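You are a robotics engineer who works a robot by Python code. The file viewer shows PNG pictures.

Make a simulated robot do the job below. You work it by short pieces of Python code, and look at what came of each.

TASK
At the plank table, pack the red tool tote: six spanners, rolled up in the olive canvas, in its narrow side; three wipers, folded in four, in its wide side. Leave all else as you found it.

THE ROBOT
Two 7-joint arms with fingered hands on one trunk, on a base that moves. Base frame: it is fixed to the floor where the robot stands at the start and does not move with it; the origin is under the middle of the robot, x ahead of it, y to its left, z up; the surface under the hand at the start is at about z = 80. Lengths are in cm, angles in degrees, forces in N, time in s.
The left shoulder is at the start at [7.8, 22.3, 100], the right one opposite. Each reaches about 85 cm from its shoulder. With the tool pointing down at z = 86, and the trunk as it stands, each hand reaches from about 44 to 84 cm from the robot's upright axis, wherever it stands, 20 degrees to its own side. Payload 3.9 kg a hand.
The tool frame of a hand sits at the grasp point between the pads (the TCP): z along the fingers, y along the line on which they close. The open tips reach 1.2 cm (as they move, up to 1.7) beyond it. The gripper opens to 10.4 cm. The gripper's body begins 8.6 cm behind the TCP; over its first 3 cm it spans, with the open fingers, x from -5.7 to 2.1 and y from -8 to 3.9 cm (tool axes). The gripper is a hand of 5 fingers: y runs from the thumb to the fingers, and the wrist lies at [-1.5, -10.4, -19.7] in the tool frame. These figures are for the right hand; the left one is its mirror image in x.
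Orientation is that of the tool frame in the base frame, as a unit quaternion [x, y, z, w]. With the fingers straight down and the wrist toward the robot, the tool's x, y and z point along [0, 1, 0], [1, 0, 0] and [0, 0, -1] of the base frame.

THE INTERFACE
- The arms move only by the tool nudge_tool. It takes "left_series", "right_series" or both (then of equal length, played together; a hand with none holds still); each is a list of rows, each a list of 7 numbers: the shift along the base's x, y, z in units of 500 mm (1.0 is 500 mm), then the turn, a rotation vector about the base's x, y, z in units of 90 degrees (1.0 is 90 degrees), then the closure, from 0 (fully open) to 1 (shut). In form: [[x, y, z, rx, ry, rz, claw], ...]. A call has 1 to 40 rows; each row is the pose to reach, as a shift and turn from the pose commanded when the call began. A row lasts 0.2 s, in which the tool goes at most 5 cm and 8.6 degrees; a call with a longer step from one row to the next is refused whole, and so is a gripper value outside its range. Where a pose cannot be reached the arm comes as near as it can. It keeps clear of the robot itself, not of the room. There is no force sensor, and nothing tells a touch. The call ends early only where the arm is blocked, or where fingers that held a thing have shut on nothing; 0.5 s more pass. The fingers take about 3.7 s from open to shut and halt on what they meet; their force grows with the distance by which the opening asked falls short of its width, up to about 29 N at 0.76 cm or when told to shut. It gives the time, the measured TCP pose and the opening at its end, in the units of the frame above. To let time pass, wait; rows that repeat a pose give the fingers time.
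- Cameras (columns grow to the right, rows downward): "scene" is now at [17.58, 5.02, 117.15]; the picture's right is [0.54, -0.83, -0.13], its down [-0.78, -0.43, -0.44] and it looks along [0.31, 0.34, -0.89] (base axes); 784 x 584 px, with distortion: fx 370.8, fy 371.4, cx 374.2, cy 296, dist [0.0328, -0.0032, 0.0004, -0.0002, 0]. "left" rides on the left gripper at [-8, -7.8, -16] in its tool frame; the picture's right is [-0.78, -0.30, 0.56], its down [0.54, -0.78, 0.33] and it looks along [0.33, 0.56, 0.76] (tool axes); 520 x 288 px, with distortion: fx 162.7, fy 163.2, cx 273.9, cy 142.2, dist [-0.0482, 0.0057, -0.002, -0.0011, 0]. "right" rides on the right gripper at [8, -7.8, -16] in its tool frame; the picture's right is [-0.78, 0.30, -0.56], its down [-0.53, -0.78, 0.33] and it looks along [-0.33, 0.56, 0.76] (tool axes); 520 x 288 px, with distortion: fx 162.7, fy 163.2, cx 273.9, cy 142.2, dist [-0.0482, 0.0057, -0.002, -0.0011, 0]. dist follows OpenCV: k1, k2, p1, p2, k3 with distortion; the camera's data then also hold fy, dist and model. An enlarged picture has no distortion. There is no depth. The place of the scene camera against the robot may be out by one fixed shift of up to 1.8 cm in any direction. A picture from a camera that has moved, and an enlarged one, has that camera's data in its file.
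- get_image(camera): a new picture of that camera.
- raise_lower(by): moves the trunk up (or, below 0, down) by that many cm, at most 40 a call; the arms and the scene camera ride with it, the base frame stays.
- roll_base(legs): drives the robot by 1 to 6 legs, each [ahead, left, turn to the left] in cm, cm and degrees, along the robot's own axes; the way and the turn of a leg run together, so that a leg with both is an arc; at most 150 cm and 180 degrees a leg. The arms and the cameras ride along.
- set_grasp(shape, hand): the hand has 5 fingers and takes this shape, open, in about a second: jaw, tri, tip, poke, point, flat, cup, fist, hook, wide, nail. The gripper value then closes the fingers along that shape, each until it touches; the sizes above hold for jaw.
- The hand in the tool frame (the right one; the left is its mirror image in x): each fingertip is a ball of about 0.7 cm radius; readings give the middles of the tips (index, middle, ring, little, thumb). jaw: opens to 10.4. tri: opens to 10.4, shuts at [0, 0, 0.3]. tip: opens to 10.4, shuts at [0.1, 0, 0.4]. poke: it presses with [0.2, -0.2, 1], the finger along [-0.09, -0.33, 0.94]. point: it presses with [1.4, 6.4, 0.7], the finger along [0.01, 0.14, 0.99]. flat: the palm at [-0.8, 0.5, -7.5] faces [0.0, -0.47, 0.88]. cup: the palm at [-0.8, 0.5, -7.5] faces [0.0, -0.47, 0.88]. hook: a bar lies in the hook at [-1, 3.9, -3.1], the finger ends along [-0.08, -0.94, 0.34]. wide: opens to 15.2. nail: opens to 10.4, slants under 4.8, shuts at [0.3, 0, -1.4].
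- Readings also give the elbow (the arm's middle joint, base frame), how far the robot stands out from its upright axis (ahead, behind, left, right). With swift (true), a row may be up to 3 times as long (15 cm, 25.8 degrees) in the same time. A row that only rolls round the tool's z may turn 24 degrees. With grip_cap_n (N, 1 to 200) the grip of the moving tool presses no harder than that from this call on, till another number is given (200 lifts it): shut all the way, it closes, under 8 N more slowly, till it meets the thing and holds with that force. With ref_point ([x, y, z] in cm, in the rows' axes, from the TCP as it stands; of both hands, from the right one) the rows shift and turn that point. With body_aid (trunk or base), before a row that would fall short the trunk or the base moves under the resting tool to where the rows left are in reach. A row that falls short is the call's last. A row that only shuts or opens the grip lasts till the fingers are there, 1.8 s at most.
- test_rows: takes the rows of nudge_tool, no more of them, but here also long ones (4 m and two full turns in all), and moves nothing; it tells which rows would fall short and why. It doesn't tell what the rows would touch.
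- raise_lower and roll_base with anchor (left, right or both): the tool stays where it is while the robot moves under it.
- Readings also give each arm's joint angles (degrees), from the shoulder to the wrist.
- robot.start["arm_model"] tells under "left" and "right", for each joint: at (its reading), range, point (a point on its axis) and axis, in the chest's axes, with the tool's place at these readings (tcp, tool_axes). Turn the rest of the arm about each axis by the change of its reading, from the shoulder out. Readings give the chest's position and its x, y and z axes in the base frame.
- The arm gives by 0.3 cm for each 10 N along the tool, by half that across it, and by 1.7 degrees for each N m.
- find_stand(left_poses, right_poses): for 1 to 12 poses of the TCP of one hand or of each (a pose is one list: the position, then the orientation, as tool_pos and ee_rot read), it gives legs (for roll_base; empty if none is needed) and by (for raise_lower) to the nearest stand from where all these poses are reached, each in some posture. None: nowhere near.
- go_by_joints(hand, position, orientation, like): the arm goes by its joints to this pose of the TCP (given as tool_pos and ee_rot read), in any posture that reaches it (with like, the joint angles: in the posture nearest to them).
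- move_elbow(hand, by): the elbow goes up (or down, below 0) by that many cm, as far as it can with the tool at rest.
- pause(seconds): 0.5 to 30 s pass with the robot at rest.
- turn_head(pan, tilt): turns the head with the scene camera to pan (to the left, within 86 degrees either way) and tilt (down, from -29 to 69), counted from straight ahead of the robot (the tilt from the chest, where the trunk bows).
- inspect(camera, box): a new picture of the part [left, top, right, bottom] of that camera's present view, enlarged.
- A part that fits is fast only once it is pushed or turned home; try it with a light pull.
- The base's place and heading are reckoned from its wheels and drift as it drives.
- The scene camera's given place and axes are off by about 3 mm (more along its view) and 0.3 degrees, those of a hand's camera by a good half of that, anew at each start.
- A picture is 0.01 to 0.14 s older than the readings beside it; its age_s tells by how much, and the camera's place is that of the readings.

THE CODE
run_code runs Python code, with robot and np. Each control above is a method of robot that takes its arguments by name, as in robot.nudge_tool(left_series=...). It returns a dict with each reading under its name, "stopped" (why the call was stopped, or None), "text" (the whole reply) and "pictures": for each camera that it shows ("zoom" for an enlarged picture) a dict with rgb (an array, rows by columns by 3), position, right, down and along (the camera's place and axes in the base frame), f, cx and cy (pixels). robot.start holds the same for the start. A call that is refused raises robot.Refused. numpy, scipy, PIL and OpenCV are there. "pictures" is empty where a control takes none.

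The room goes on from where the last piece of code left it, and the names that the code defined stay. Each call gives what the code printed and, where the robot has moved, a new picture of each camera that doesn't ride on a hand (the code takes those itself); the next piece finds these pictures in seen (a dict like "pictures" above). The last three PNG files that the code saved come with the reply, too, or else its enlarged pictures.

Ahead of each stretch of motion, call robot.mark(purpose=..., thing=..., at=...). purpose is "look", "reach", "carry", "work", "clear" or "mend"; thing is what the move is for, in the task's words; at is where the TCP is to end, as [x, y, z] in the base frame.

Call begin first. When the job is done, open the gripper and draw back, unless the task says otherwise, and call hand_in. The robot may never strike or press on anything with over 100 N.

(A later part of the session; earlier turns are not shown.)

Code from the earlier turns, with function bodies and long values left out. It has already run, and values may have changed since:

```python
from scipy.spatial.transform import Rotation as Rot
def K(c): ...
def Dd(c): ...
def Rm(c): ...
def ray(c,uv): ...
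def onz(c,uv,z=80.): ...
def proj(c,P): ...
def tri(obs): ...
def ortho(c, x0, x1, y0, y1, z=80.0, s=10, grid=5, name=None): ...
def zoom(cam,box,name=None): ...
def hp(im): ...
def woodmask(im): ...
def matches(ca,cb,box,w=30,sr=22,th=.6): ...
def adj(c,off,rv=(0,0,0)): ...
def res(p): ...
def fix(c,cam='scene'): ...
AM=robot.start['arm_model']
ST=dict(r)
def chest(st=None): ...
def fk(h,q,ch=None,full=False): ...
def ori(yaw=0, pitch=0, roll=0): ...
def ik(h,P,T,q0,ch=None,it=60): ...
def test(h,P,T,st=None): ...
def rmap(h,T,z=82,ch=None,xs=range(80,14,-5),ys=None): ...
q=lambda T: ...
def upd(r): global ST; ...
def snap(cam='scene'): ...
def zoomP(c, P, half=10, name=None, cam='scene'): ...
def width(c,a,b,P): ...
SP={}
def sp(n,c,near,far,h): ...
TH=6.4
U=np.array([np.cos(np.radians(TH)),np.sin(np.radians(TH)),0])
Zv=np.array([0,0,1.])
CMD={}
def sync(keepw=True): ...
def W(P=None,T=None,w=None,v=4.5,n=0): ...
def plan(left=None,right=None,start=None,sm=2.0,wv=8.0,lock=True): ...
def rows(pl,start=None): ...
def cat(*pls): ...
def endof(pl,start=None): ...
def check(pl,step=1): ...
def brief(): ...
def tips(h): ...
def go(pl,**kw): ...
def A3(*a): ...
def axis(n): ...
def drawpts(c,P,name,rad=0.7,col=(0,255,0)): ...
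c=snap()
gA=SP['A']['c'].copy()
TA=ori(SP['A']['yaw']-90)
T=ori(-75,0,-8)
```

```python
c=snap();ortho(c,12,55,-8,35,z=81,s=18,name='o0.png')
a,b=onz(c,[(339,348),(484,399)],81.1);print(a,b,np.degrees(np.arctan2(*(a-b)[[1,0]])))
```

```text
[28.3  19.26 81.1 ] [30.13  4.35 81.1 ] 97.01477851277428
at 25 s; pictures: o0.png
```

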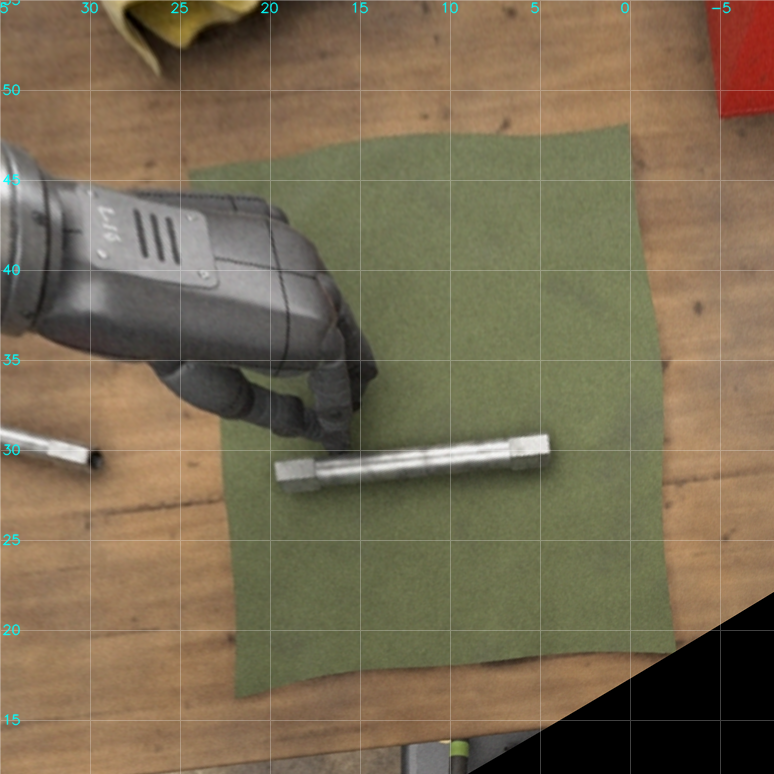

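```python
robot.mark(purpose='reach',thing='spanner',at=list(gA))
go(plan(left=[W([33,19,86],v=3),W([31,34,90],w=3),W(gA+[0,0,7],TA,w=6)]))
upd(robot.set_grasp(shape='nail',hand='left'));print(ST['text']);CMD['left'][2]=10.4
```

```text
t 29.2 rows 15 wall 6
t: 30.1
left_tool_pos: [25.9, 52.3, 87.74]
left_ee_rot: [0.998, 0.069, 0.0, 0.0]
left_grip_width: 9.04
left_shape: nail
left_fingertips: [[0.0, 5.82, 0.23], [0.93, -0.39, -4.44], [2.53, -0.63, -5.28], [3.78, -0.84, -5.69], [-0.09, -5.74, 0.2]]
left_joint angles: [-42.8, 69.8, 83.7, 96.5, 122.1, -114.8, -78.9]
left_elbow: [0.1, 53.7, 94.5]
right_tool_pos: [45.83, -22.07, 100.14]
right_ee_rot: [0.67, 0.743, 0.001, 0.001]
right_grip_width: 10.36
right_shape: jaw
right_fingertips: [[0.6, 5.86, 0.32], [-1.06, 5.89, 0.36], [-2.84, 5.9, -0.03], [-4.23, 5.63, -1.94], [0.0, -5.92, 0.17]]
right_joint angles: [121.7, 59.6, -68.6, 121.8, -93.9, 95.9, -124.5]
right_elbow: [24.9, -49.6, 106.2]
trunk travel left (down, up): [-13.1, 26.1]
robot x, y, heading: [0.26, -0.13, -0.2]
stands out: [54.0, 44.0, 68.0, 57.0]
chest position: [4.0, 0.11, 100.8]
chest axes: [[0.9709, -0.0003, -0.2395], [0.0, 1.0, -0.001], [0.2395, 0.001, 0.9709]]
head pan, tilt: [30.0, 47.0]
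at 30 s; pictures: scene
```

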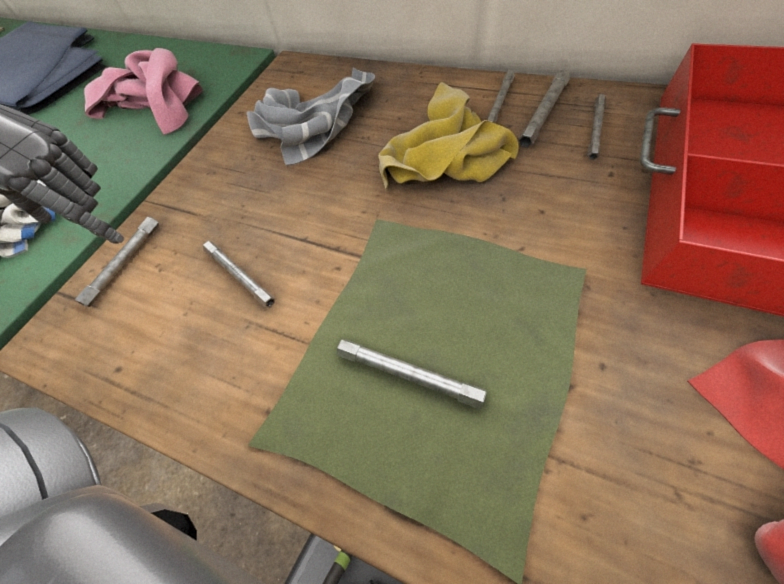

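```python
g=gA.copy();g[2]=83.0
p=plan(left=[W(g,w=2.7)]);check(p)
go(p);brief();print(ST['left_fingertips']);print(tips('left'))
c=snap();z=zoomP(c,g,8,'z1.png');zl=zoom('left',[200,130,400,240],'z2.png');
```

```text
rows 16 step 1 | every row is in reach
t 35.1 rows 16 wall 4
left [25.9, 52.27, 83.03] ypr [-82.09   0.     0.  ] w 2.59 q [-42.9, 66.7, 76.7, 98.0, 118.7, -109.5, -84.2] elb [-1.3, 53.2, 93.4] err [ 0.   -0.08  0.03]
right [45.82, -22.07, 100.14] ypr [ 5.91 -0.16 -0.01] w 10.36 q [121.7, 59.6, -68.6, 121.8, -93.9, 95.9, -124.5] elb [24.9, -49.6, 106.2] err [-0.03  0.08  0.02]
[[-0.15, 2.06, -1.41], [0.89, -0.32, -4.73], [2.51, -0.66, -5.52], [3.6, -0.79, -6.18], [-0.11, -2.12, -1.53]]
[[26.03 50.21 84.44]
 [26.74 52.71 87.76]
 [28.3  53.27 88.55]
 [29.36 53.55 89.21]
 [25.5  54.35 84.56]]
at 35 s; pictures: scene, z1.png, z2.png
```

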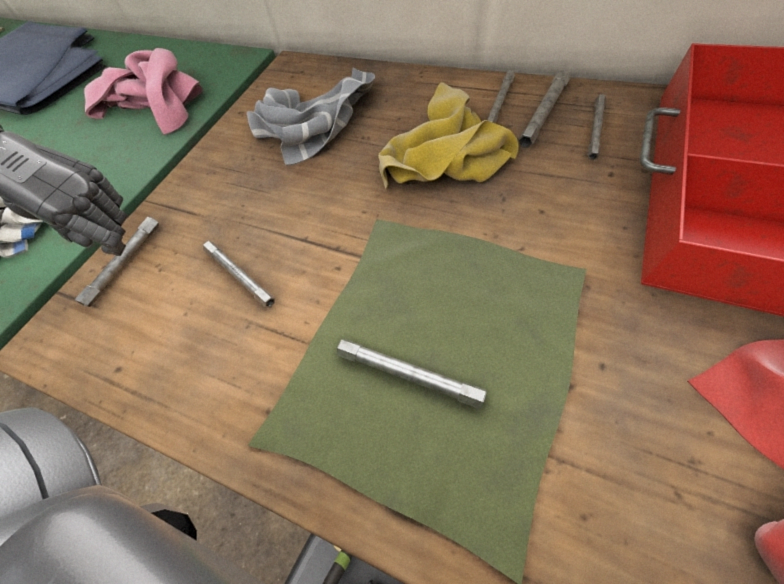

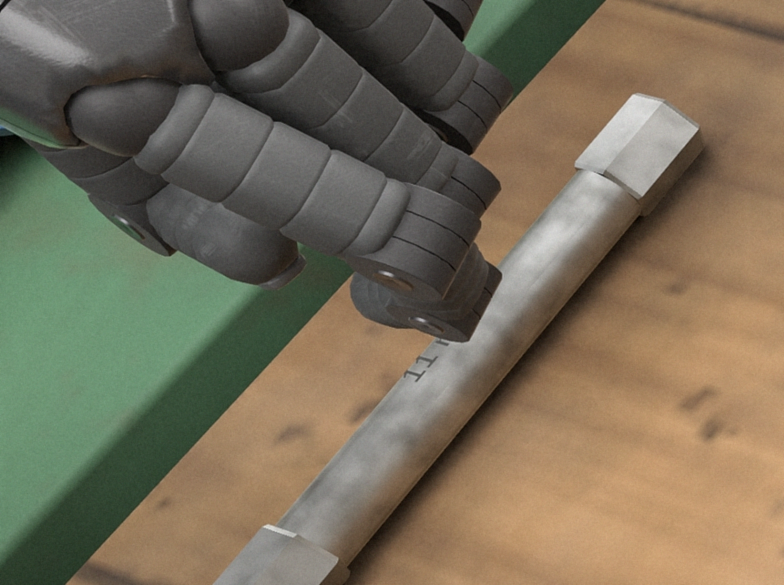

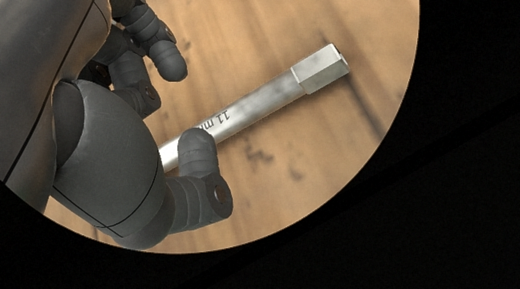

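```python
def sppts(n): return [SP[n]['c']+axis(n)*s for s in(-SP[n]['L']/2,-3,0,3,SP[n]['L']/2)]
drawpts(z,sppts('A'),'z1.png',.75);drawpts(zl,sppts('A'),'z2.png',.75)
```

```text
at 35 s; pictures: z1.png, z2.png
```

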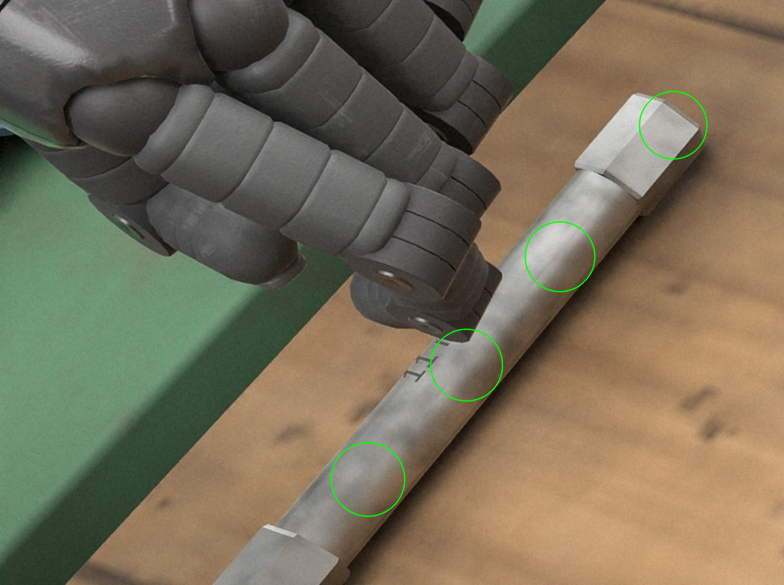

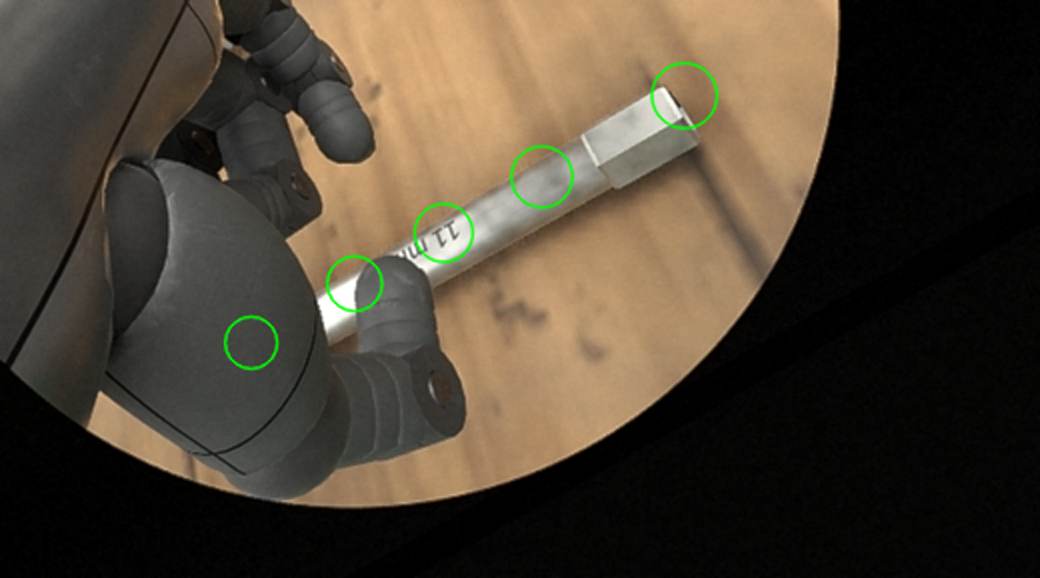

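```python
g=gA+[0.1,0.2,0];g[2]=79.2
go(plan(left=[W(g+[0,0,1],v=2),W(g,v=.8)],sm=1.5));brief();print(tips('left')[[0,4]])
def shut(h,cap=None,n=2,w=0.):
    hs=[h] if isinstance(h,str) else h
    pl={a:[[CMD[a][0],CMD[a][1],w]]*n for a in hs}
    return go(pl,**({} if cap is None else dict(grip_cap_n=cap)))
shut('left',8,1);brief();print(tips('left')[[0,4]],ST['left_fingertips'])
pp=A3(31.4,11.9,80.5)
robot.mark(purpose='carry',thing='spanner',at=list(pp))
go(plan(left=[W(g+[0,0,1.6],v=.8),W(g+[0.5,-1,5],v=2)]));brief();print(ST['left_fingertips'])
c=snap();z=zoomP(c,g+[0,0,5],10,'z1.png');zl=zoom('left',[170,110,430,255],'z2.png');
```

```text
t 36.6 rows 5 wall 2
left [25.99, 52.42, 79.29] ypr [-82.09   0.     0.  ] w 2.66 q [-44.4, 65.5, 71.2, 97.7, 116.6, -104.4, -89.0] elb [-2.0, 52.9, 93.2] err [-0.01 -0.13  0.09]
right [45.8, -22.09, 100.13] ypr [ 5.91 -0.16 -0.01] w 10.36 q [121.5, 59.7, -68.7, 121.9, -94.0, 95.8, -124.5] elb [24.8, -49.6, 106.2] err [-0.05  0.06  0.01]
[[26.02 50.29 80.67]
 [25.59 54.5  80.82]]
t 38.2 rows 1 wall 2
left [25.98, 52.4, 79.24] ypr [-82.09   0.     0.  ] w 1.27 q [-44.4, 65.4, 71.2, 97.7, 116.6, -104.4, -89.1] elb [-2.0, 52.9, 93.2] err [-0.02 -0.15  0.04]
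right [45.81, -22.1, 100.14] ypr [ 5.91 -0.16 -0.01] w 10.36 q [121.6, 59.7, -68.7, 121.9, -94.0, 95.8, -124.5] elb [24.8, -49.6, 106.3] err [-0.04  0.05  0.02]
[[25.93 51.23 80.64]
 [25.48 53.83 80.76]] [[-0.21, 1.15, -1.4], [0.91, -0.44, -5.26], [2.49, -0.82, -6.11], [3.61, -0.81, -6.64], [-0.3, -1.49, -1.52]]
t 39.8 rows 6 wall 2
left [26.53, 51.42, 84.21] ypr [-82.55   0.     0.  ] w 1.06 q [-42.0, 68.0, 77.0, 99.0, 119.8, -109.8, -81.8] elb [-0.6, 53.4, 93.7] err [ 0.03 -0.13  0.01]
right [45.83, -22.06, 100.14] ypr [ 5.91 -0.16 -0.01] w 10.36 q [121.6, 59.7, -68.7, 121.9, -94.0, 95.8, -124.5] elb [24.8, -49.6, 106.3] err [-0.02  0.09  0.02]
[[-0.35, 1.16, -1.35], [0.88, -0.36, -5.93], [2.5, -0.54, -6.47], [3.73, -0.5, -7.0], [-0.31, -1.43, -1.47]]
at 40 s; pictures: scene, z1.png, z2.png
```

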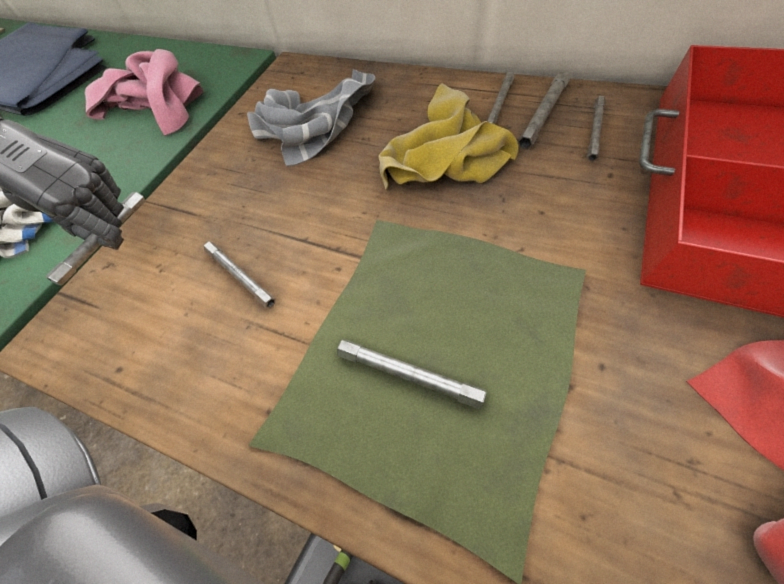

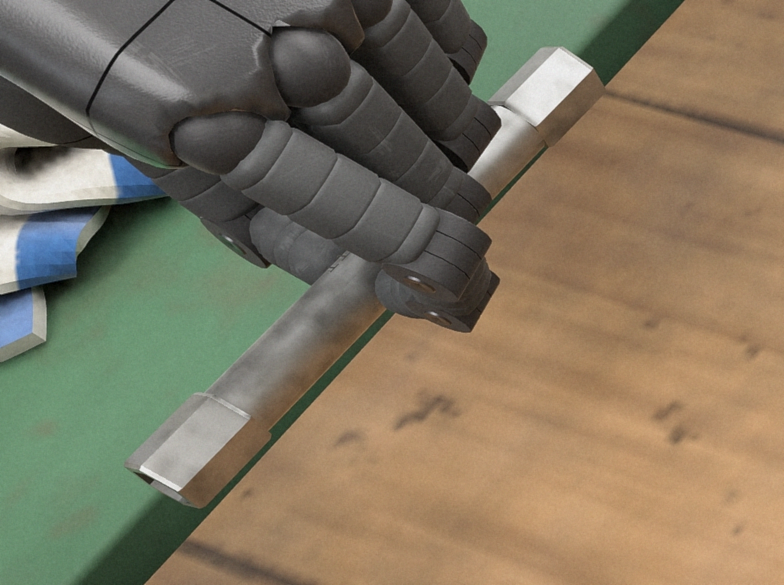

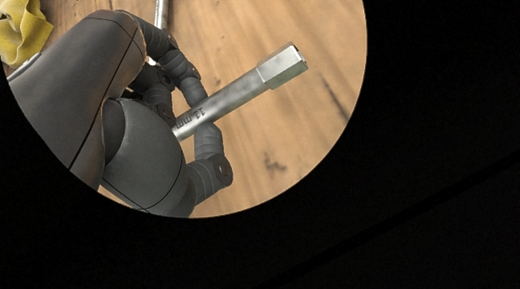

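```python
def toolT(h): return Rot.from_quat(ST[h+'_ee_rot']).as_matrix()
def pinch(h): f=np.array(ST[h+'_fingertips']);return (f[0]+f[4])/2
def at(P,T,off): return np.array(P,float)-T@np.array(off,float)
# rod in the hand, from the two pictures
Pn,e=tri([(z,(158,482)),(zl,(299,58))]);print(Pn,e, toolT('left').T@(Pn-ST['left_tool_pos']))
off=A3(-0.2,-0.13,-1.5)
PC=A3(29.1,11.85,81)
for pit in(20,25,30):
    Tp=ori(TH,pit);P=at(PC+U*2.3+Zv*0.85,Tp,off)
    p=plan(left=[W([37,30,88],ori(-35,pit*.6),v=4),W(P+[2,1,4.5],Tp,v=4),W(P+[0,0,1],v=2),W(P,v=1)],wv=7);check(p)
```

```text
[19.66 50.99 85.78] [0.16826643404786765, 0.16826643404787417] [-6.87 -0.47 -1.57]
rows 19 step 1 | left hand would fall short: row 17, 18, 19 (row 17: joint 4 at its end (1 is at the shoulder); short by 1.7 cm and 0.0 degrees; the last pose is in reach with the trunk moved by 5.0 cm; with body_aid the robot looks for a place from which the rows are in reach)
rows 19 step 1 | every row is in reach
rows 19 step 1 | every row is in reach
at 40 s; pictures: scene
```

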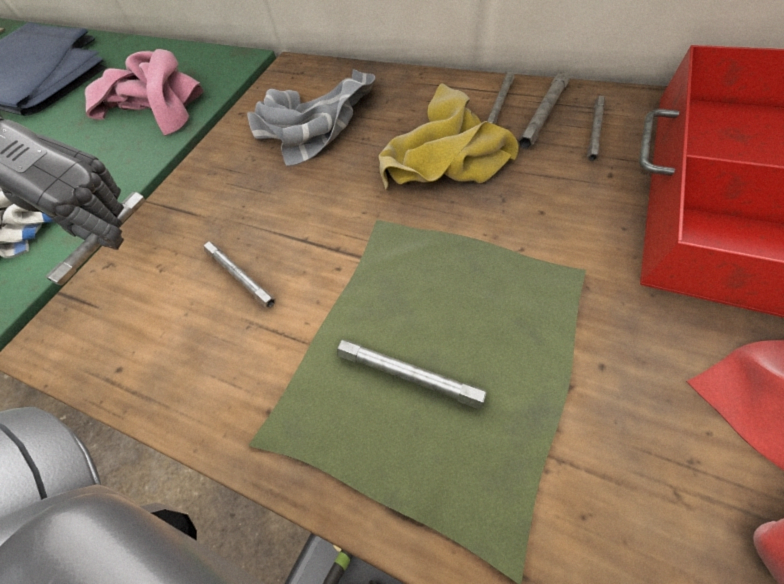

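```python
Tp=ori(TH-1.5,27);P=at(PC+U*2.3+Zv*0.85,Tp,off)
robot.mark(purpose='carry',thing='spanner',at=list(P))
go(plan(left=[W([37,30,88],ori(-35,17),v=4),W(P+[2,1,4.5],Tp,v=4),W(P+[0,0,1.2],v=2)],wv=7));brief();print(tips('left')[[0,4]])
c=snap();z=zoomP(c,P,12,'z1.png');zl=zoom('left',[170,110,430,255],'z2.png');
```

```text
t 44.4 rows 18 wall 5
left [30.82, 12.21, 81.69] ypr [ 4.66 27.01 -0.05] w 1.06 q [-50.6, 136.7, 74.1, 142.2, 93.1, -78.7, 101.7] elb [30.7, 43.4, 110.5] err [ 0.01 -0.05  0.04]
right [45.87, -22.21, 100.09] ypr [ 5.91 -0.25  0.07] w 10.36 q [121.5, 59.8, -68.7, 122.0, -94.0, 95.8, -124.4] elb [24.8, -49.7, 106.3] err [ 0.02 -0.06 -0.03]
[[32.49 12.   82.37]
 [30.24 11.85 83.65]]
at 44 s; pictures: scene, z1.png, z2.png
```

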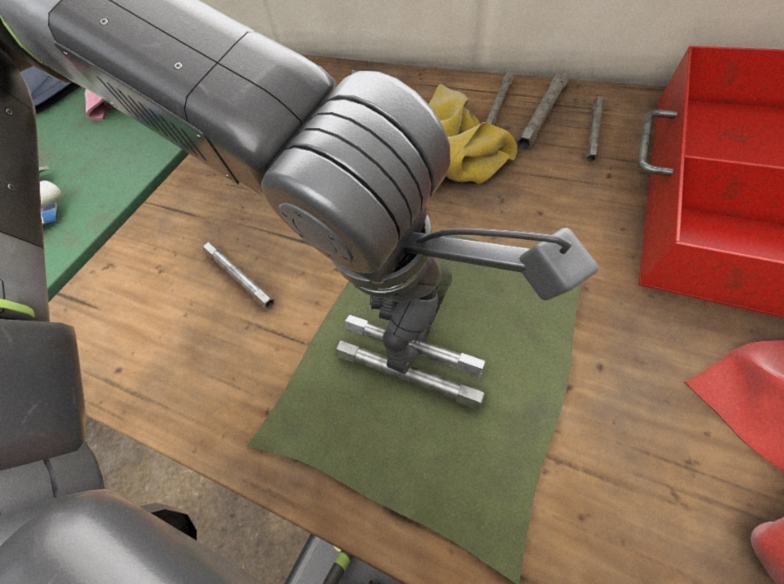

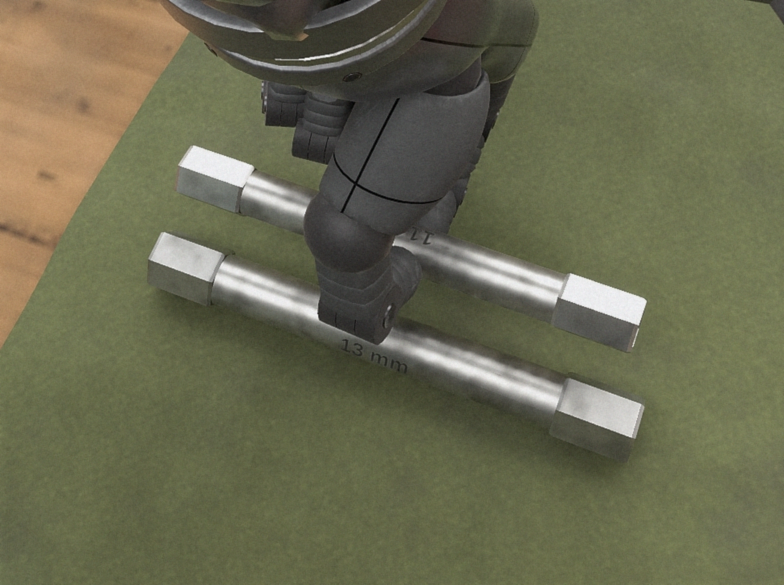

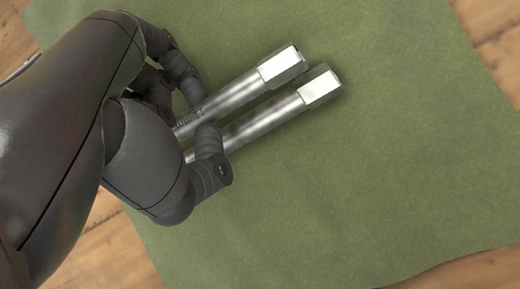

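```python
go(plan(left=[W(P+[0,0,-.05],v=.7),W(w=1.1,n=.1)],sm=1),grip_cap_n=8) if False else None
pl=plan(left=[W(P+[0,0,-.05],v=.7)],sm=1)
pl['left']+=[[pl['left'][-1][0],pl['left'][-1][1],2.3]]*2
go(pl);brief()
def pick_pose(n,roll=0,ds=0,pit=0):
    T=ori(SP[n]['yaw']-90,pit,roll);Q=SP[n]['c']+axis(n)*ds;Q[2]=80.68
    return at(Q,T,(-0.2,0,-1.46)),T
for ro in(10,15,20):
    g,T=pick_pose('E',ro)
    p=plan(left=[W(P+[1,0,5],v=2.5),W([52,14,90],ori(-45,8,ro/2),3.1),W(g+[-1.5,0,6],T),W(g+[0,0,1],v=2),W(g,v=.8)]);check(p)
c=snap();z=zoomP(c,P,12,'z1.png')
```

```text
t 46.7 rows 5 wall 9
left [30.77, 12.15, 80.64] ypr [ 4.56 26.52 -0.09] w 2.33 q [-51.7, 137.2, 72.5, 142.7, 90.2, -77.8, 102.9] elb [31.0, 43.2, 110.1] err [-0.04 -0.11  0.24]
right [45.84, -22.24, 100.09] ypr [ 5.91 -0.25  0.07] w 10.36 q [121.4, 59.7, -68.7, 121.9, -94.1, 95.7, -124.4] elb [24.8, -49.7, 106.3] err [-0.01 -0.09 -0.03]
rows 21 step 1 | left hand would fall short: row 14, 15, 16, 17, 18, 19, 20, 21 (row 14: joint 1, 2 at its end (1 is at the shoulder); short by 0.7 cm and 1.0 degrees; the last pose is in reach with the trunk moved by -5.0 cm; with body_aid the robot looks for a place from which the rows are in reach)
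rows 21 step 1 | left hand would fall short: row 15, 16, 17, 18, 19, 20, 21 (row 15: joint 1, 2 at its end (1 is at the shoulder); short by 3.0 cm and 7.0 degrees; another posture of the arm reaches the last pose; with body_aid the robot looks for a place from which the rows are in reach)
rows 22 step 1 | left hand would fall short: row 16, 17, 18, 19, 20, 21, 22 (row 16: joint 1, 2 at its end (1 is at the shoulder); short by 2.4 cm and 5.0 degrees; another posture of the arm reaches the last pose; with body_aid the robot looks for a place from which the rows are in reach)
at 47 s; pictures: scene, z1.png
```

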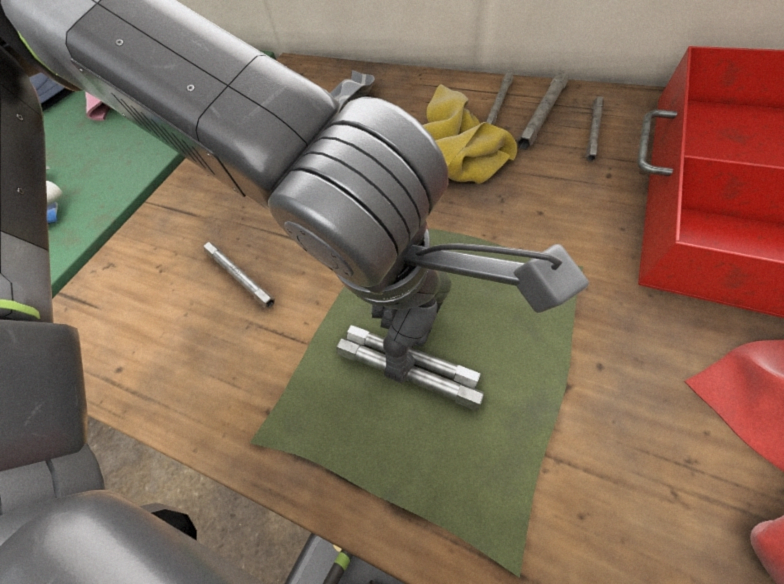

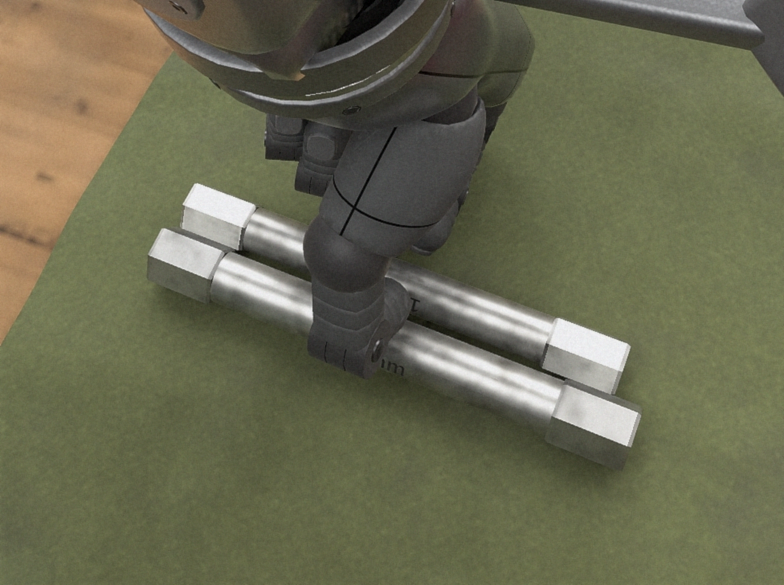

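```python
def swivels(h,P,T,n=60,seed=0,ch=None):
    rg=np.array(AM[h]['range']);rs=np.random.RandomState(seed);o=[]
    for k in range(n):
        q,e,pts=ik(h,np.array(P,float),T,rg[:,0]+rs.rand(7)*(rg[:,1]-rg[:,0]),ch,it=50)
        if e<.1:o.append((q,pts[3]))
    return o
gB,TB=pick_pose('B')
print('B');
for q_,e in sorted(swivels('left',gB+[0,0,5],TB),key=lambda a:a[1][2]):
    if q_[5]<0 and e[1]>30: print(q_.round(),e.round())
gE,TE=pick_pose('E',15)
print('E')
for q_,e in sorted(swivels('left',gE,TE),key=lambda a:a[1][2]):
    if q_[5]<0: print(q_.round(),e.round())
```

```text
B
E
[ 96.  -0.   8.  14.  30. -84. -97.] [40. 22. 97.]
[ 96.   4. -29.  15.  67. -81. -94.] [40. 23. 98.]
[ 96.   4. -32.  15.  70. -80. -94.] [40. 23. 98.]
[ 97.   5. -37.  15.  74. -80. -94.] [40. 24. 98.]
[  97.   -4.   42.   15.   -4.  -86. -102.] [40. 21. 98.]
[ 97.   5. -40.  14.  77. -80. -94.] [40. 24. 98.]
[ 97.   5. -43.  14.  81. -79. -94.] [40. 24. 98.]
[ 100.   -6.   73.   15.  -34.  -84. -105.] [40. 20. 99.]
[101.   7. -76.  15. 113. -75. -94.] [40. 24. 99.]
[103.   8. -98.  15. 136. -72. -96.] [ 40.  24. 100.]
[ 106.   -6.  119.   15.  -79.  -79. -109.] [ 40.  21. 100.]
[ 106.    6. -124.   15.  162.  -71.  -99.] [ 40.  24. 101.]
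[ 106.    6. -124.   15.  162.  -71.  -99.] [ 40.  24. 101.]
at 47 s; pictures: none, as the robot has not moved
```

```python
for pit in(0,10):
    gB,TB=pick_pose('B',pit=pit);print('B',pit,test('left',gB,TB)['text'].split('\n')[0])
def jpath(h,q0,q1,n=11):
    for s in np.linspace(0,1,n):
        q_=np.array(q0)*(1-s)+np.array(q1)*s;p,T,pts,_=fk(h,q_,full=True)
        print(round(s,2),p.round(),'z-axis',T[:,2].round(2),'wrist',pts[5].round(),'elbow',pts[3].round())
q0=ik('left',P+[1,0,8],Tp,ST['left_joint angles'])[0];print(q0)
q1=ik('left',gE+[-6,0,9],TE,[105,20,-100,50,130,-70,-90])[0];print(q1)
jpath('left',q0,q1)
q1=ik('left',gE+[-6,0,9],TE,[85,20,-40,50,80,-70,-90])[0];print(q1)
jpath('left',q0,q1)
```

```text
B 0 left hand would fall short: row 1 (row 1: joint 4 at its end (1 is at the shoulder); short by 23.1 cm and 31.0 degrees; the last pose is in reach with the trunk moved by 5.0 cm; with body_aid the robot looks for a place from which the rows are in reach)
B 10 left hand would fall short: row 1 (row 1: joint 4 at its end (1 is at the shoulder); short by 22.8 cm and 23.0 degrees; another posture of the arm reaches the last pose; with body_aid the robot looks for a place from which the rows are in reach)
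[-42.57 135.07  79.85 136.37 106.61 -83.55  93.75]
[115.42  27.12 -99.23  55.83 130.01 -65.02 -73.77]
0.0 [32. 12. 88.] z-axis [-0.45 -0.04 -0.89] wrist [ 31.  14. 111.] elbow [ 28.  44. 114.]
0.1 [37. 20. 91.] z-axis [-0.42 -0.11 -0.9 ] wrist [ 36.  21. 114.] elbow [ 21.  48. 115.]
0.2 [40. 27. 93.] z-axis [-0.38 -0.24 -0.9 ] wrist [ 38.  32. 115.] elbow [ 15.  52. 113.]
0.3 [41. 34. 93.] z-axis [-0.32 -0.39 -0.86] wrist [ 38.  42. 114.] elbow [ 11.  54. 108.]
0.4 [43. 37. 91.] z-axis [-0.28 -0.51 -0.81] wrist [ 38.  49. 109.] elbow [  9.  55. 102.]
0.5 [46. 37. 87.] z-axis [-0.26 -0.59 -0.76] wrist [ 41.  52. 103.] elbow [12. 54. 96.]
0.6 [50. 33. 84.] z-axis [-0.26 -0.61 -0.75] wrist [46. 51. 98.] elbow [16. 53. 92.]
0.7 [55. 27. 82.] z-axis [-0.25 -0.55 -0.79] wrist [53. 45. 95.] elbow [23. 50. 91.]
0.8 [59. 20. 82.] z-axis [-0.19 -0.43 -0.88] wrist [59. 37. 96.] elbow [30. 45. 93.]
0.9 [63. 15. 84.] z-axis [-0.02 -0.24 -0.97] wrist [ 63.  29. 101.] elbow [35. 41. 99.]
1.0 [68. 12. 88.] z-axis [ 0.26 -0.   -0.97] wrist [ 65.  23. 108.] elbow [ 37.  35. 106.]
[ 91.95  19.58 -42.68  55.85  82.17 -88.71 -66.79]
0.0 [32. 12. 88.] z-axis [-0.45 -0.04 -0.89] wrist [ 31.  14. 111.] elbow [ 28.  44. 114.]
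0.1 [39. 20. 93.] z-axis [-0.33 -0.08 -0.94] wrist [ 35.  21. 115.] elbow [ 22.  48. 114.]
0.2 [42. 29. 96.] z-axis [-0.23 -0.14 -0.96] wrist [ 37.  31. 118.] elbow [ 15.  52. 112.]
0.3 [44. 37. 97.] z-axis [-0.15 -0.21 -0.97] wrist [ 36.  41. 118.] elbow [ 11.  54. 107.]
0.4 [44. 44. 95.] z-axis [-0.1  -0.29 -0.95] wrist [ 36.  50. 115.] elbow [  9.  55. 101.]
0.5 [46. 47. 90.] z-axis [-0.08 -0.35 -0.93] wrist [ 37.  55. 109.] elbow [11. 54. 94.]
0.6 [50. 45. 85.] z-axis [-0.08 -0.38 -0.92] wrist [ 42.  56. 103.] elbow [15. 52. 89.]
0.7 [55. 39. 82.] z-axis [-0.09 -0.36 -0.93] wrist [48. 53. 99.] elbow [21. 49. 86.]
0.8 [61. 31. 82.] z-axis [-0.05 -0.28 -0.96] wrist [56. 45. 98.] elbow [28. 44. 86.]
0.9 [65. 21. 84.] z-axis [ 0.06 -0.15 -0.99] wrist [ 62.  35. 102.] elbow [34. 38. 90.]
1.0 [68. 12. 88.] z-axis [ 0.26 -0.   -0.97] wrist [ 65.  23. 108.] elbow [39. 32. 95.]
at 47 s; pictures: scene
```

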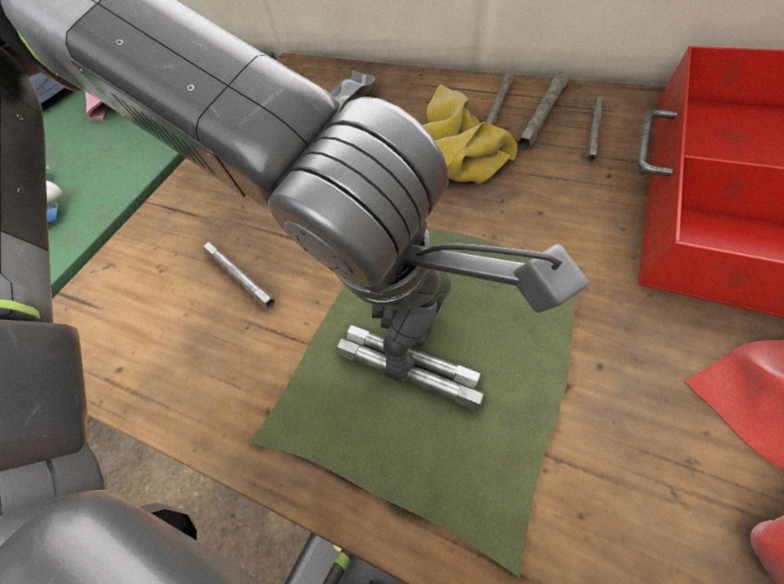

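```python
gE,TE=pick_pose('E',15)
robot.mark(purpose='reach',thing='spanner',at=list(gE))
pl=plan(left=[W(P+[0.3,0,3],v=2),W([38,19,95],ori(-25,18,3),3.1)]);check(pl);go(pl);brief()
tgt=gE+[-6,2,14]
q1=ik('left',tgt,TE,[115,25,-100,55,130,-65,-75])[0];print(q1);jpath('left',ST['left_joint angles'],q1)
try:
    r=upd(robot.go_by_joints(hand='left',position=[float(a) for a in tgt],orientation=[float(a) for a in Rot.from_matrix(TE).as_quat()],like=[float(a) for a in q1]));sync();print(r['stopped'],ST['t']);brief()
except robot.Refused as e: print('refused',e)
```

```text
rows 8 step 1 | every row is in reach
t 49.4 rows 8 wall 5
left [38.02, 18.88, 95.0] ypr [-25.09  18.11   3.08] w 3.15 q [-40.1, 123.3, 86.4, 126.8, 106.3, -87.8, 44.5] elb [23.8, 48.6, 111.3] err [ 0.02 -0.12  0.  ]
right [45.86, -22.18, 100.11] ypr [ 5.91 -0.16 -0.01] w 10.36 q [121.9, 59.7, -68.5, 121.9, -93.8, 96.1, -124.4] elb [24.9, -49.6, 106.2] err [ 0.01 -0.03 -0.01]
[120.26  27.4  -98.62  52.31 131.76 -71.33 -74.15]
0.0 [38. 19. 95.] z-axis [-0.25  0.18 -0.95] wrist [ 35.  21. 117.] elbow [ 24.  48. 111.]
0.1 [40. 26. 97.] z-axis [-0.27  0.1  -0.96] wrist [ 37.  29. 119.] elbow [ 18.  51. 111.]
0.2 [41. 34. 98.] z-axis [-0.25 -0.05 -0.97] wrist [ 37.  39. 119.] elbow [ 13.  53. 108.]
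0.3 [42. 39. 96.] z-axis [-0.21 -0.22 -0.95] wrist [ 37.  48. 115.] elbow [ 10.  55. 103.]
0.4 [44. 41. 92.] z-axis [-0.17 -0.38 -0.91] wrist [ 38.  54. 110.] elbow [10. 55. 98.]
0.5 [47. 39. 88.] z-axis [-0.15 -0.49 -0.86] wrist [ 42.  55. 103.] elbow [13. 54. 93.]
0.6 [52. 34. 86.] z-axis [-0.15 -0.54 -0.83] wrist [48. 52. 99.] elbow [19. 52. 91.]
0.7 [57. 27. 85.] z-axis [-0.15 -0.51 -0.85] wrist [55. 46. 97.] elbow [25. 49. 91.]
0.8 [61. 21. 86.] z-axis [-0.1  -0.41 -0.91] wrist [ 60.  38. 100.] elbow [31. 45. 94.]
0.9 [64. 16. 88.] z-axis [ 0.03 -0.23 -0.97] wrist [ 64.  31. 105.] elbow [ 35.  40. 100.]
1.0 [68. 14. 93.] z-axis [ 0.26 -0.   -0.97] wrist [ 65.  25. 113.] elbow [ 37.  35. 108.]
None 55.8
left [68.22, 14.23, 93.33] ypr [-90.92   0.    14.7 ] w 3.15 q [119.9, 27.5, -97.4, 52.7, 130.6, -71.8, -73.3] elb [36.7, 35.7, 108.0] err [0. 0. 0.]
right [45.87, -22.23, 100.09] ypr [ 5.91 -0.25  0.07] w 10.36 q [121.8, 59.8, -68.4, 122.1, -93.8, 96.0, -124.3] elb [24.8, -49.7, 106.2] err [0. 0. 0.]
at 56 s; pictures: scene
```

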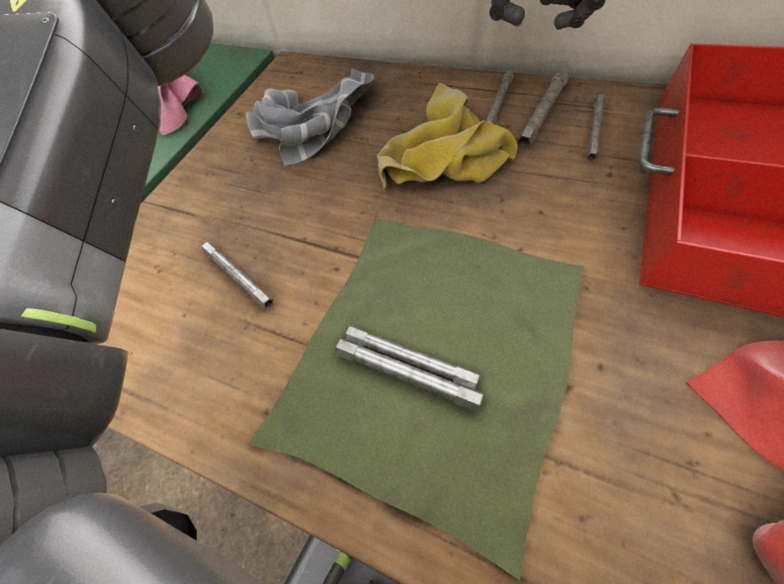

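```python
for ro in(10,13,16):
    g,T=pick_pose('E',ro)
    check(plan(left=[W(g+[0,0,4],T),W(g+[0,0,1],v=2),W(g,v=.8)]))
gE,TE=pick_pose('E',16)
go(plan(left=[W(gE+[0,0,3.5],TE)]));brief();print(tips('left')[[0,4]])
c=snap();z=zoomP(c,gE+[0,0,2],10);zl=zoom('left',[170,110,430,255])
drawpts(z,sppts('E'),'z1.png',.9);drawpts(zl,sppts('E')+sppts('D'),'z2.png',.9)
```

```text
rows 8 step 1 | left hand would fall short: row 4, 5, 6, 7, 8 (row 4: the arm is stretched; short by 1.1 cm and 0.0 degrees; the last pose is in reach with the trunk moved by -5.0 cm; with body_aid the robot looks for a place from which the rows are in reach)
rows 8 step 1 | every row is in reach
rows 8 step 1 | every row is in reach
t 57.4 rows 5 wall 1
left [74.27, 12.14, 82.85] ypr [-91.04   0.03  16.21] w 3.15 q [106.7, 12.5, -92.7, 25.2, 128.2, -71.4, -89.2] elb [40.2, 27.4, 101.5] err [ 0.04 -0.07  0.02]
right [45.85, -22.25, 100.1] ypr [ 5.91 -0.25  0.07] w 10.36 q [121.8, 59.8, -68.4, 122.2, -93.8, 96.0, -124.3] elb [24.8, -49.7, 106.3] err [-0.02 -0.02  0.01]
[[73.66  9.93 84.2 ]
 [73.76 14.54 84.26]]
at 57 s; pictures: scene, z1.png, z2.png
```

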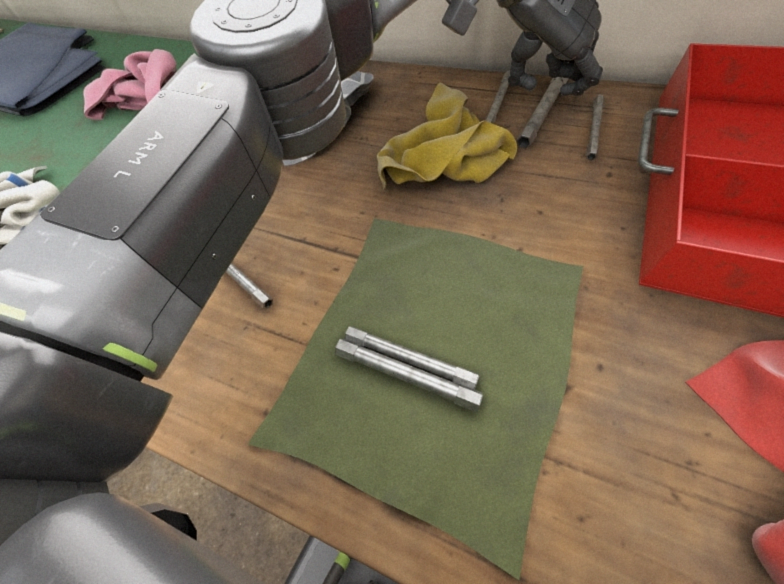

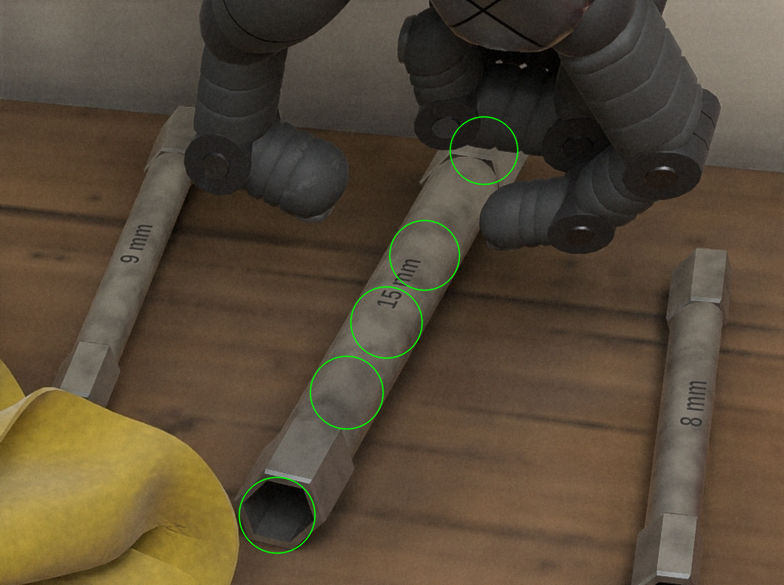

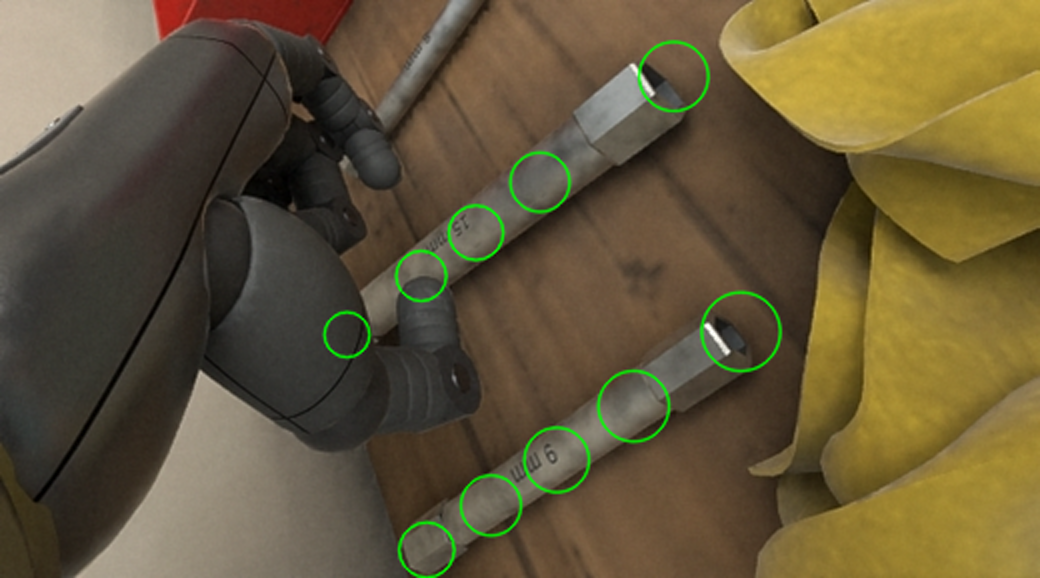

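```python
g=gE+[0.3,0,-.05]
go(plan(left=[W(g+[0,0,1],v=2),W(g,v=.8)],sm=1.5));print(tips('left')[[0,4]])
shut('left',9,1);print(ST['left_grip_width'],ST['left_fingertips'])
PA=A3(31.15,12.1,81)
robot.mark(purpose='carry',thing='spanner',at=[33.4,12,81])
go(plan(left=[W(g+[0,0,1.6],v=.8),W(g+[-1.5,0,6],v=2)]));brief();print(ST['left_fingertips'])
c=snap();z=zoomP(c,g+[-1,0,7],11,'z1.png');zl=zoom('left',[170,110,430,255],'z2.png');ortho(c,12,55,-8,35,z=81,s=18,name='o0.png')
off=pinch('left')+[0,0,-.15]
for pit in(12,18):
    Tp=ori(TH,pit,16);P=at(PA+U*2.25+Zv*1.0,Tp,off)
    check(plan(left=[W([55,12,89],ori(-50,pit*.5,16),v=4),W(P+[2,0,4.5],Tp,v=4),W(P+[0,0,1],v=2),W(P,v=1)],wv=7))
```

```text
t 58.8 rows 5 wall 1
[[74.02  9.9  80.78]
 [74.12 14.51 80.83]]
t 60.4 rows 1 wall 2
1.76 [[-0.25, 1.47, -1.49], [0.74, -0.43, -5.28], [2.4, -0.73, -6.13], [3.57, -0.88, -6.64], [-0.25, -1.65, -1.62]]
t 62.2 rows 7 wall 2
left [73.03, 12.17, 85.31] ypr [-91.04   0.03  16.21] w 1.53 q [110.3, 17.4, -96.0, 35.6, 130.0, -69.2, -84.0] elb [39.5, 30.2, 103.3] err [-0.   -0.04  0.03]
right [45.88, -22.25, 100.08] ypr [ 5.91 -0.25  0.07] w 10.36 q [121.9, 59.8, -68.3, 122.1, -93.7, 96.1, -124.3] elb [24.8, -49.7, 106.2] err [ 0.01 -0.02 -0.01]
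[[-0.27, 1.43, -1.42], [0.75, -0.16, -5.88], [2.47, -0.47, -6.49], [3.66, -0.49, -6.96], [-0.25, -1.6, -1.59]]
rows 20 step 1 | every row is in reach
rows 20 step 1 | every row is in reach
at 62 s; pictures: scene, z1.png, z2.png, o0.png
```

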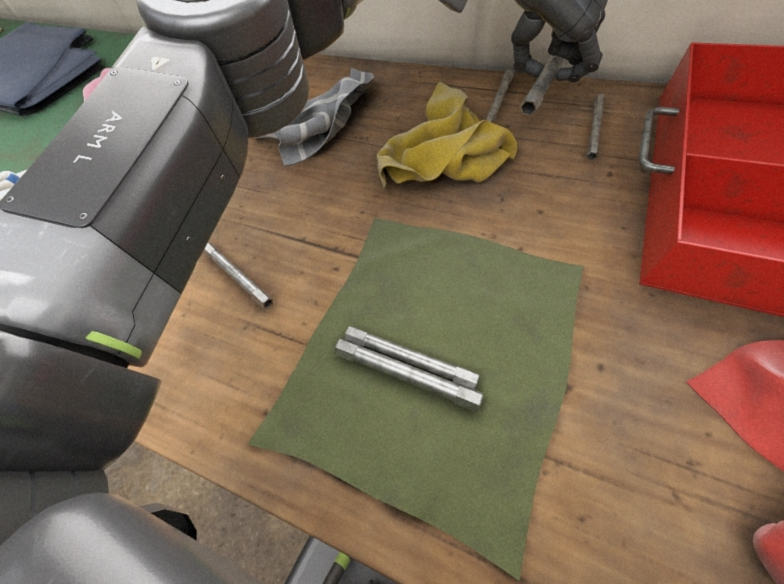

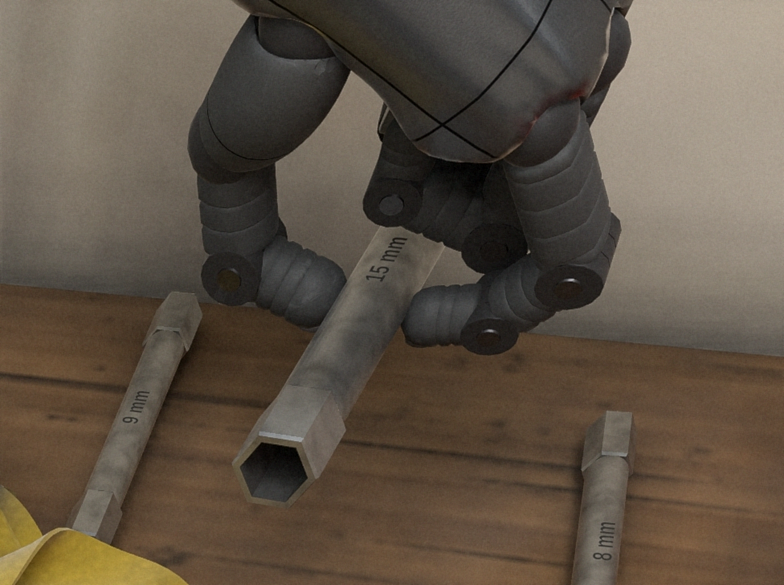

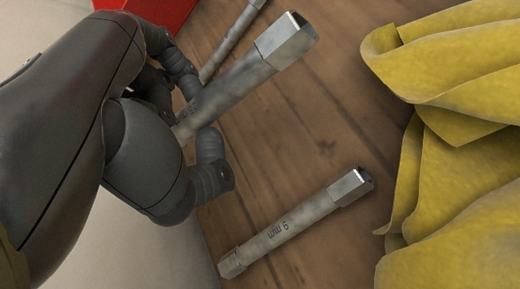

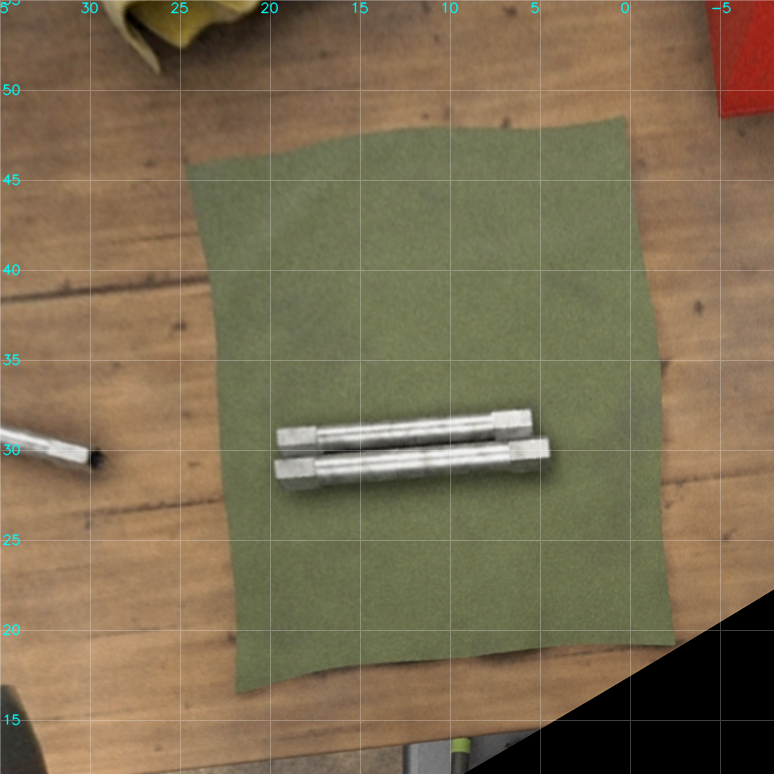

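```python
Tp=ori(TH-1,14,16);P=at(A3(33.15,11.3,82.0),Tp,off)
robot.mark(purpose='carry',thing='spanner',at=list(P))
go(plan(left=[W([55,12,89],ori(-50,7,16),v=4),W(P+[2,0,4.5],Tp,v=4),W(P+[0,0,1],v=2)],wv=7));brief();print(tips('left')[[0,4]])
c=snap();z=zoomP(c,P,12,'z1.png');zl=zoom('left',[170,90,430,235],'z2.png');
```

```text
t 66.9 rows 18 wall 5
left [32.82, 11.95, 81.51] ypr [ 5.27 14.11 16.47] w 1.53 q [145.8, 20.3, -118.9, 140.9, 91.5, -76.1, 109.9] elb [31.8, 32.0, 120.1] err [ 0.02 -0.03  0.  ]
right [45.87, -22.26, 100.08] ypr [ 5.91 -0.25  0.07] w 10.36 q [121.9, 59.7, -68.4, 121.9, -93.8, 96.1, -124.4] elb [24.9, -49.6, 106.2] err [ 0.   -0.03 -0.01]
[[34.57 11.45 82.41]
 [31.69 11.15 83.31]]
at 67 s; pictures: scene, z1.png, z2.png
```

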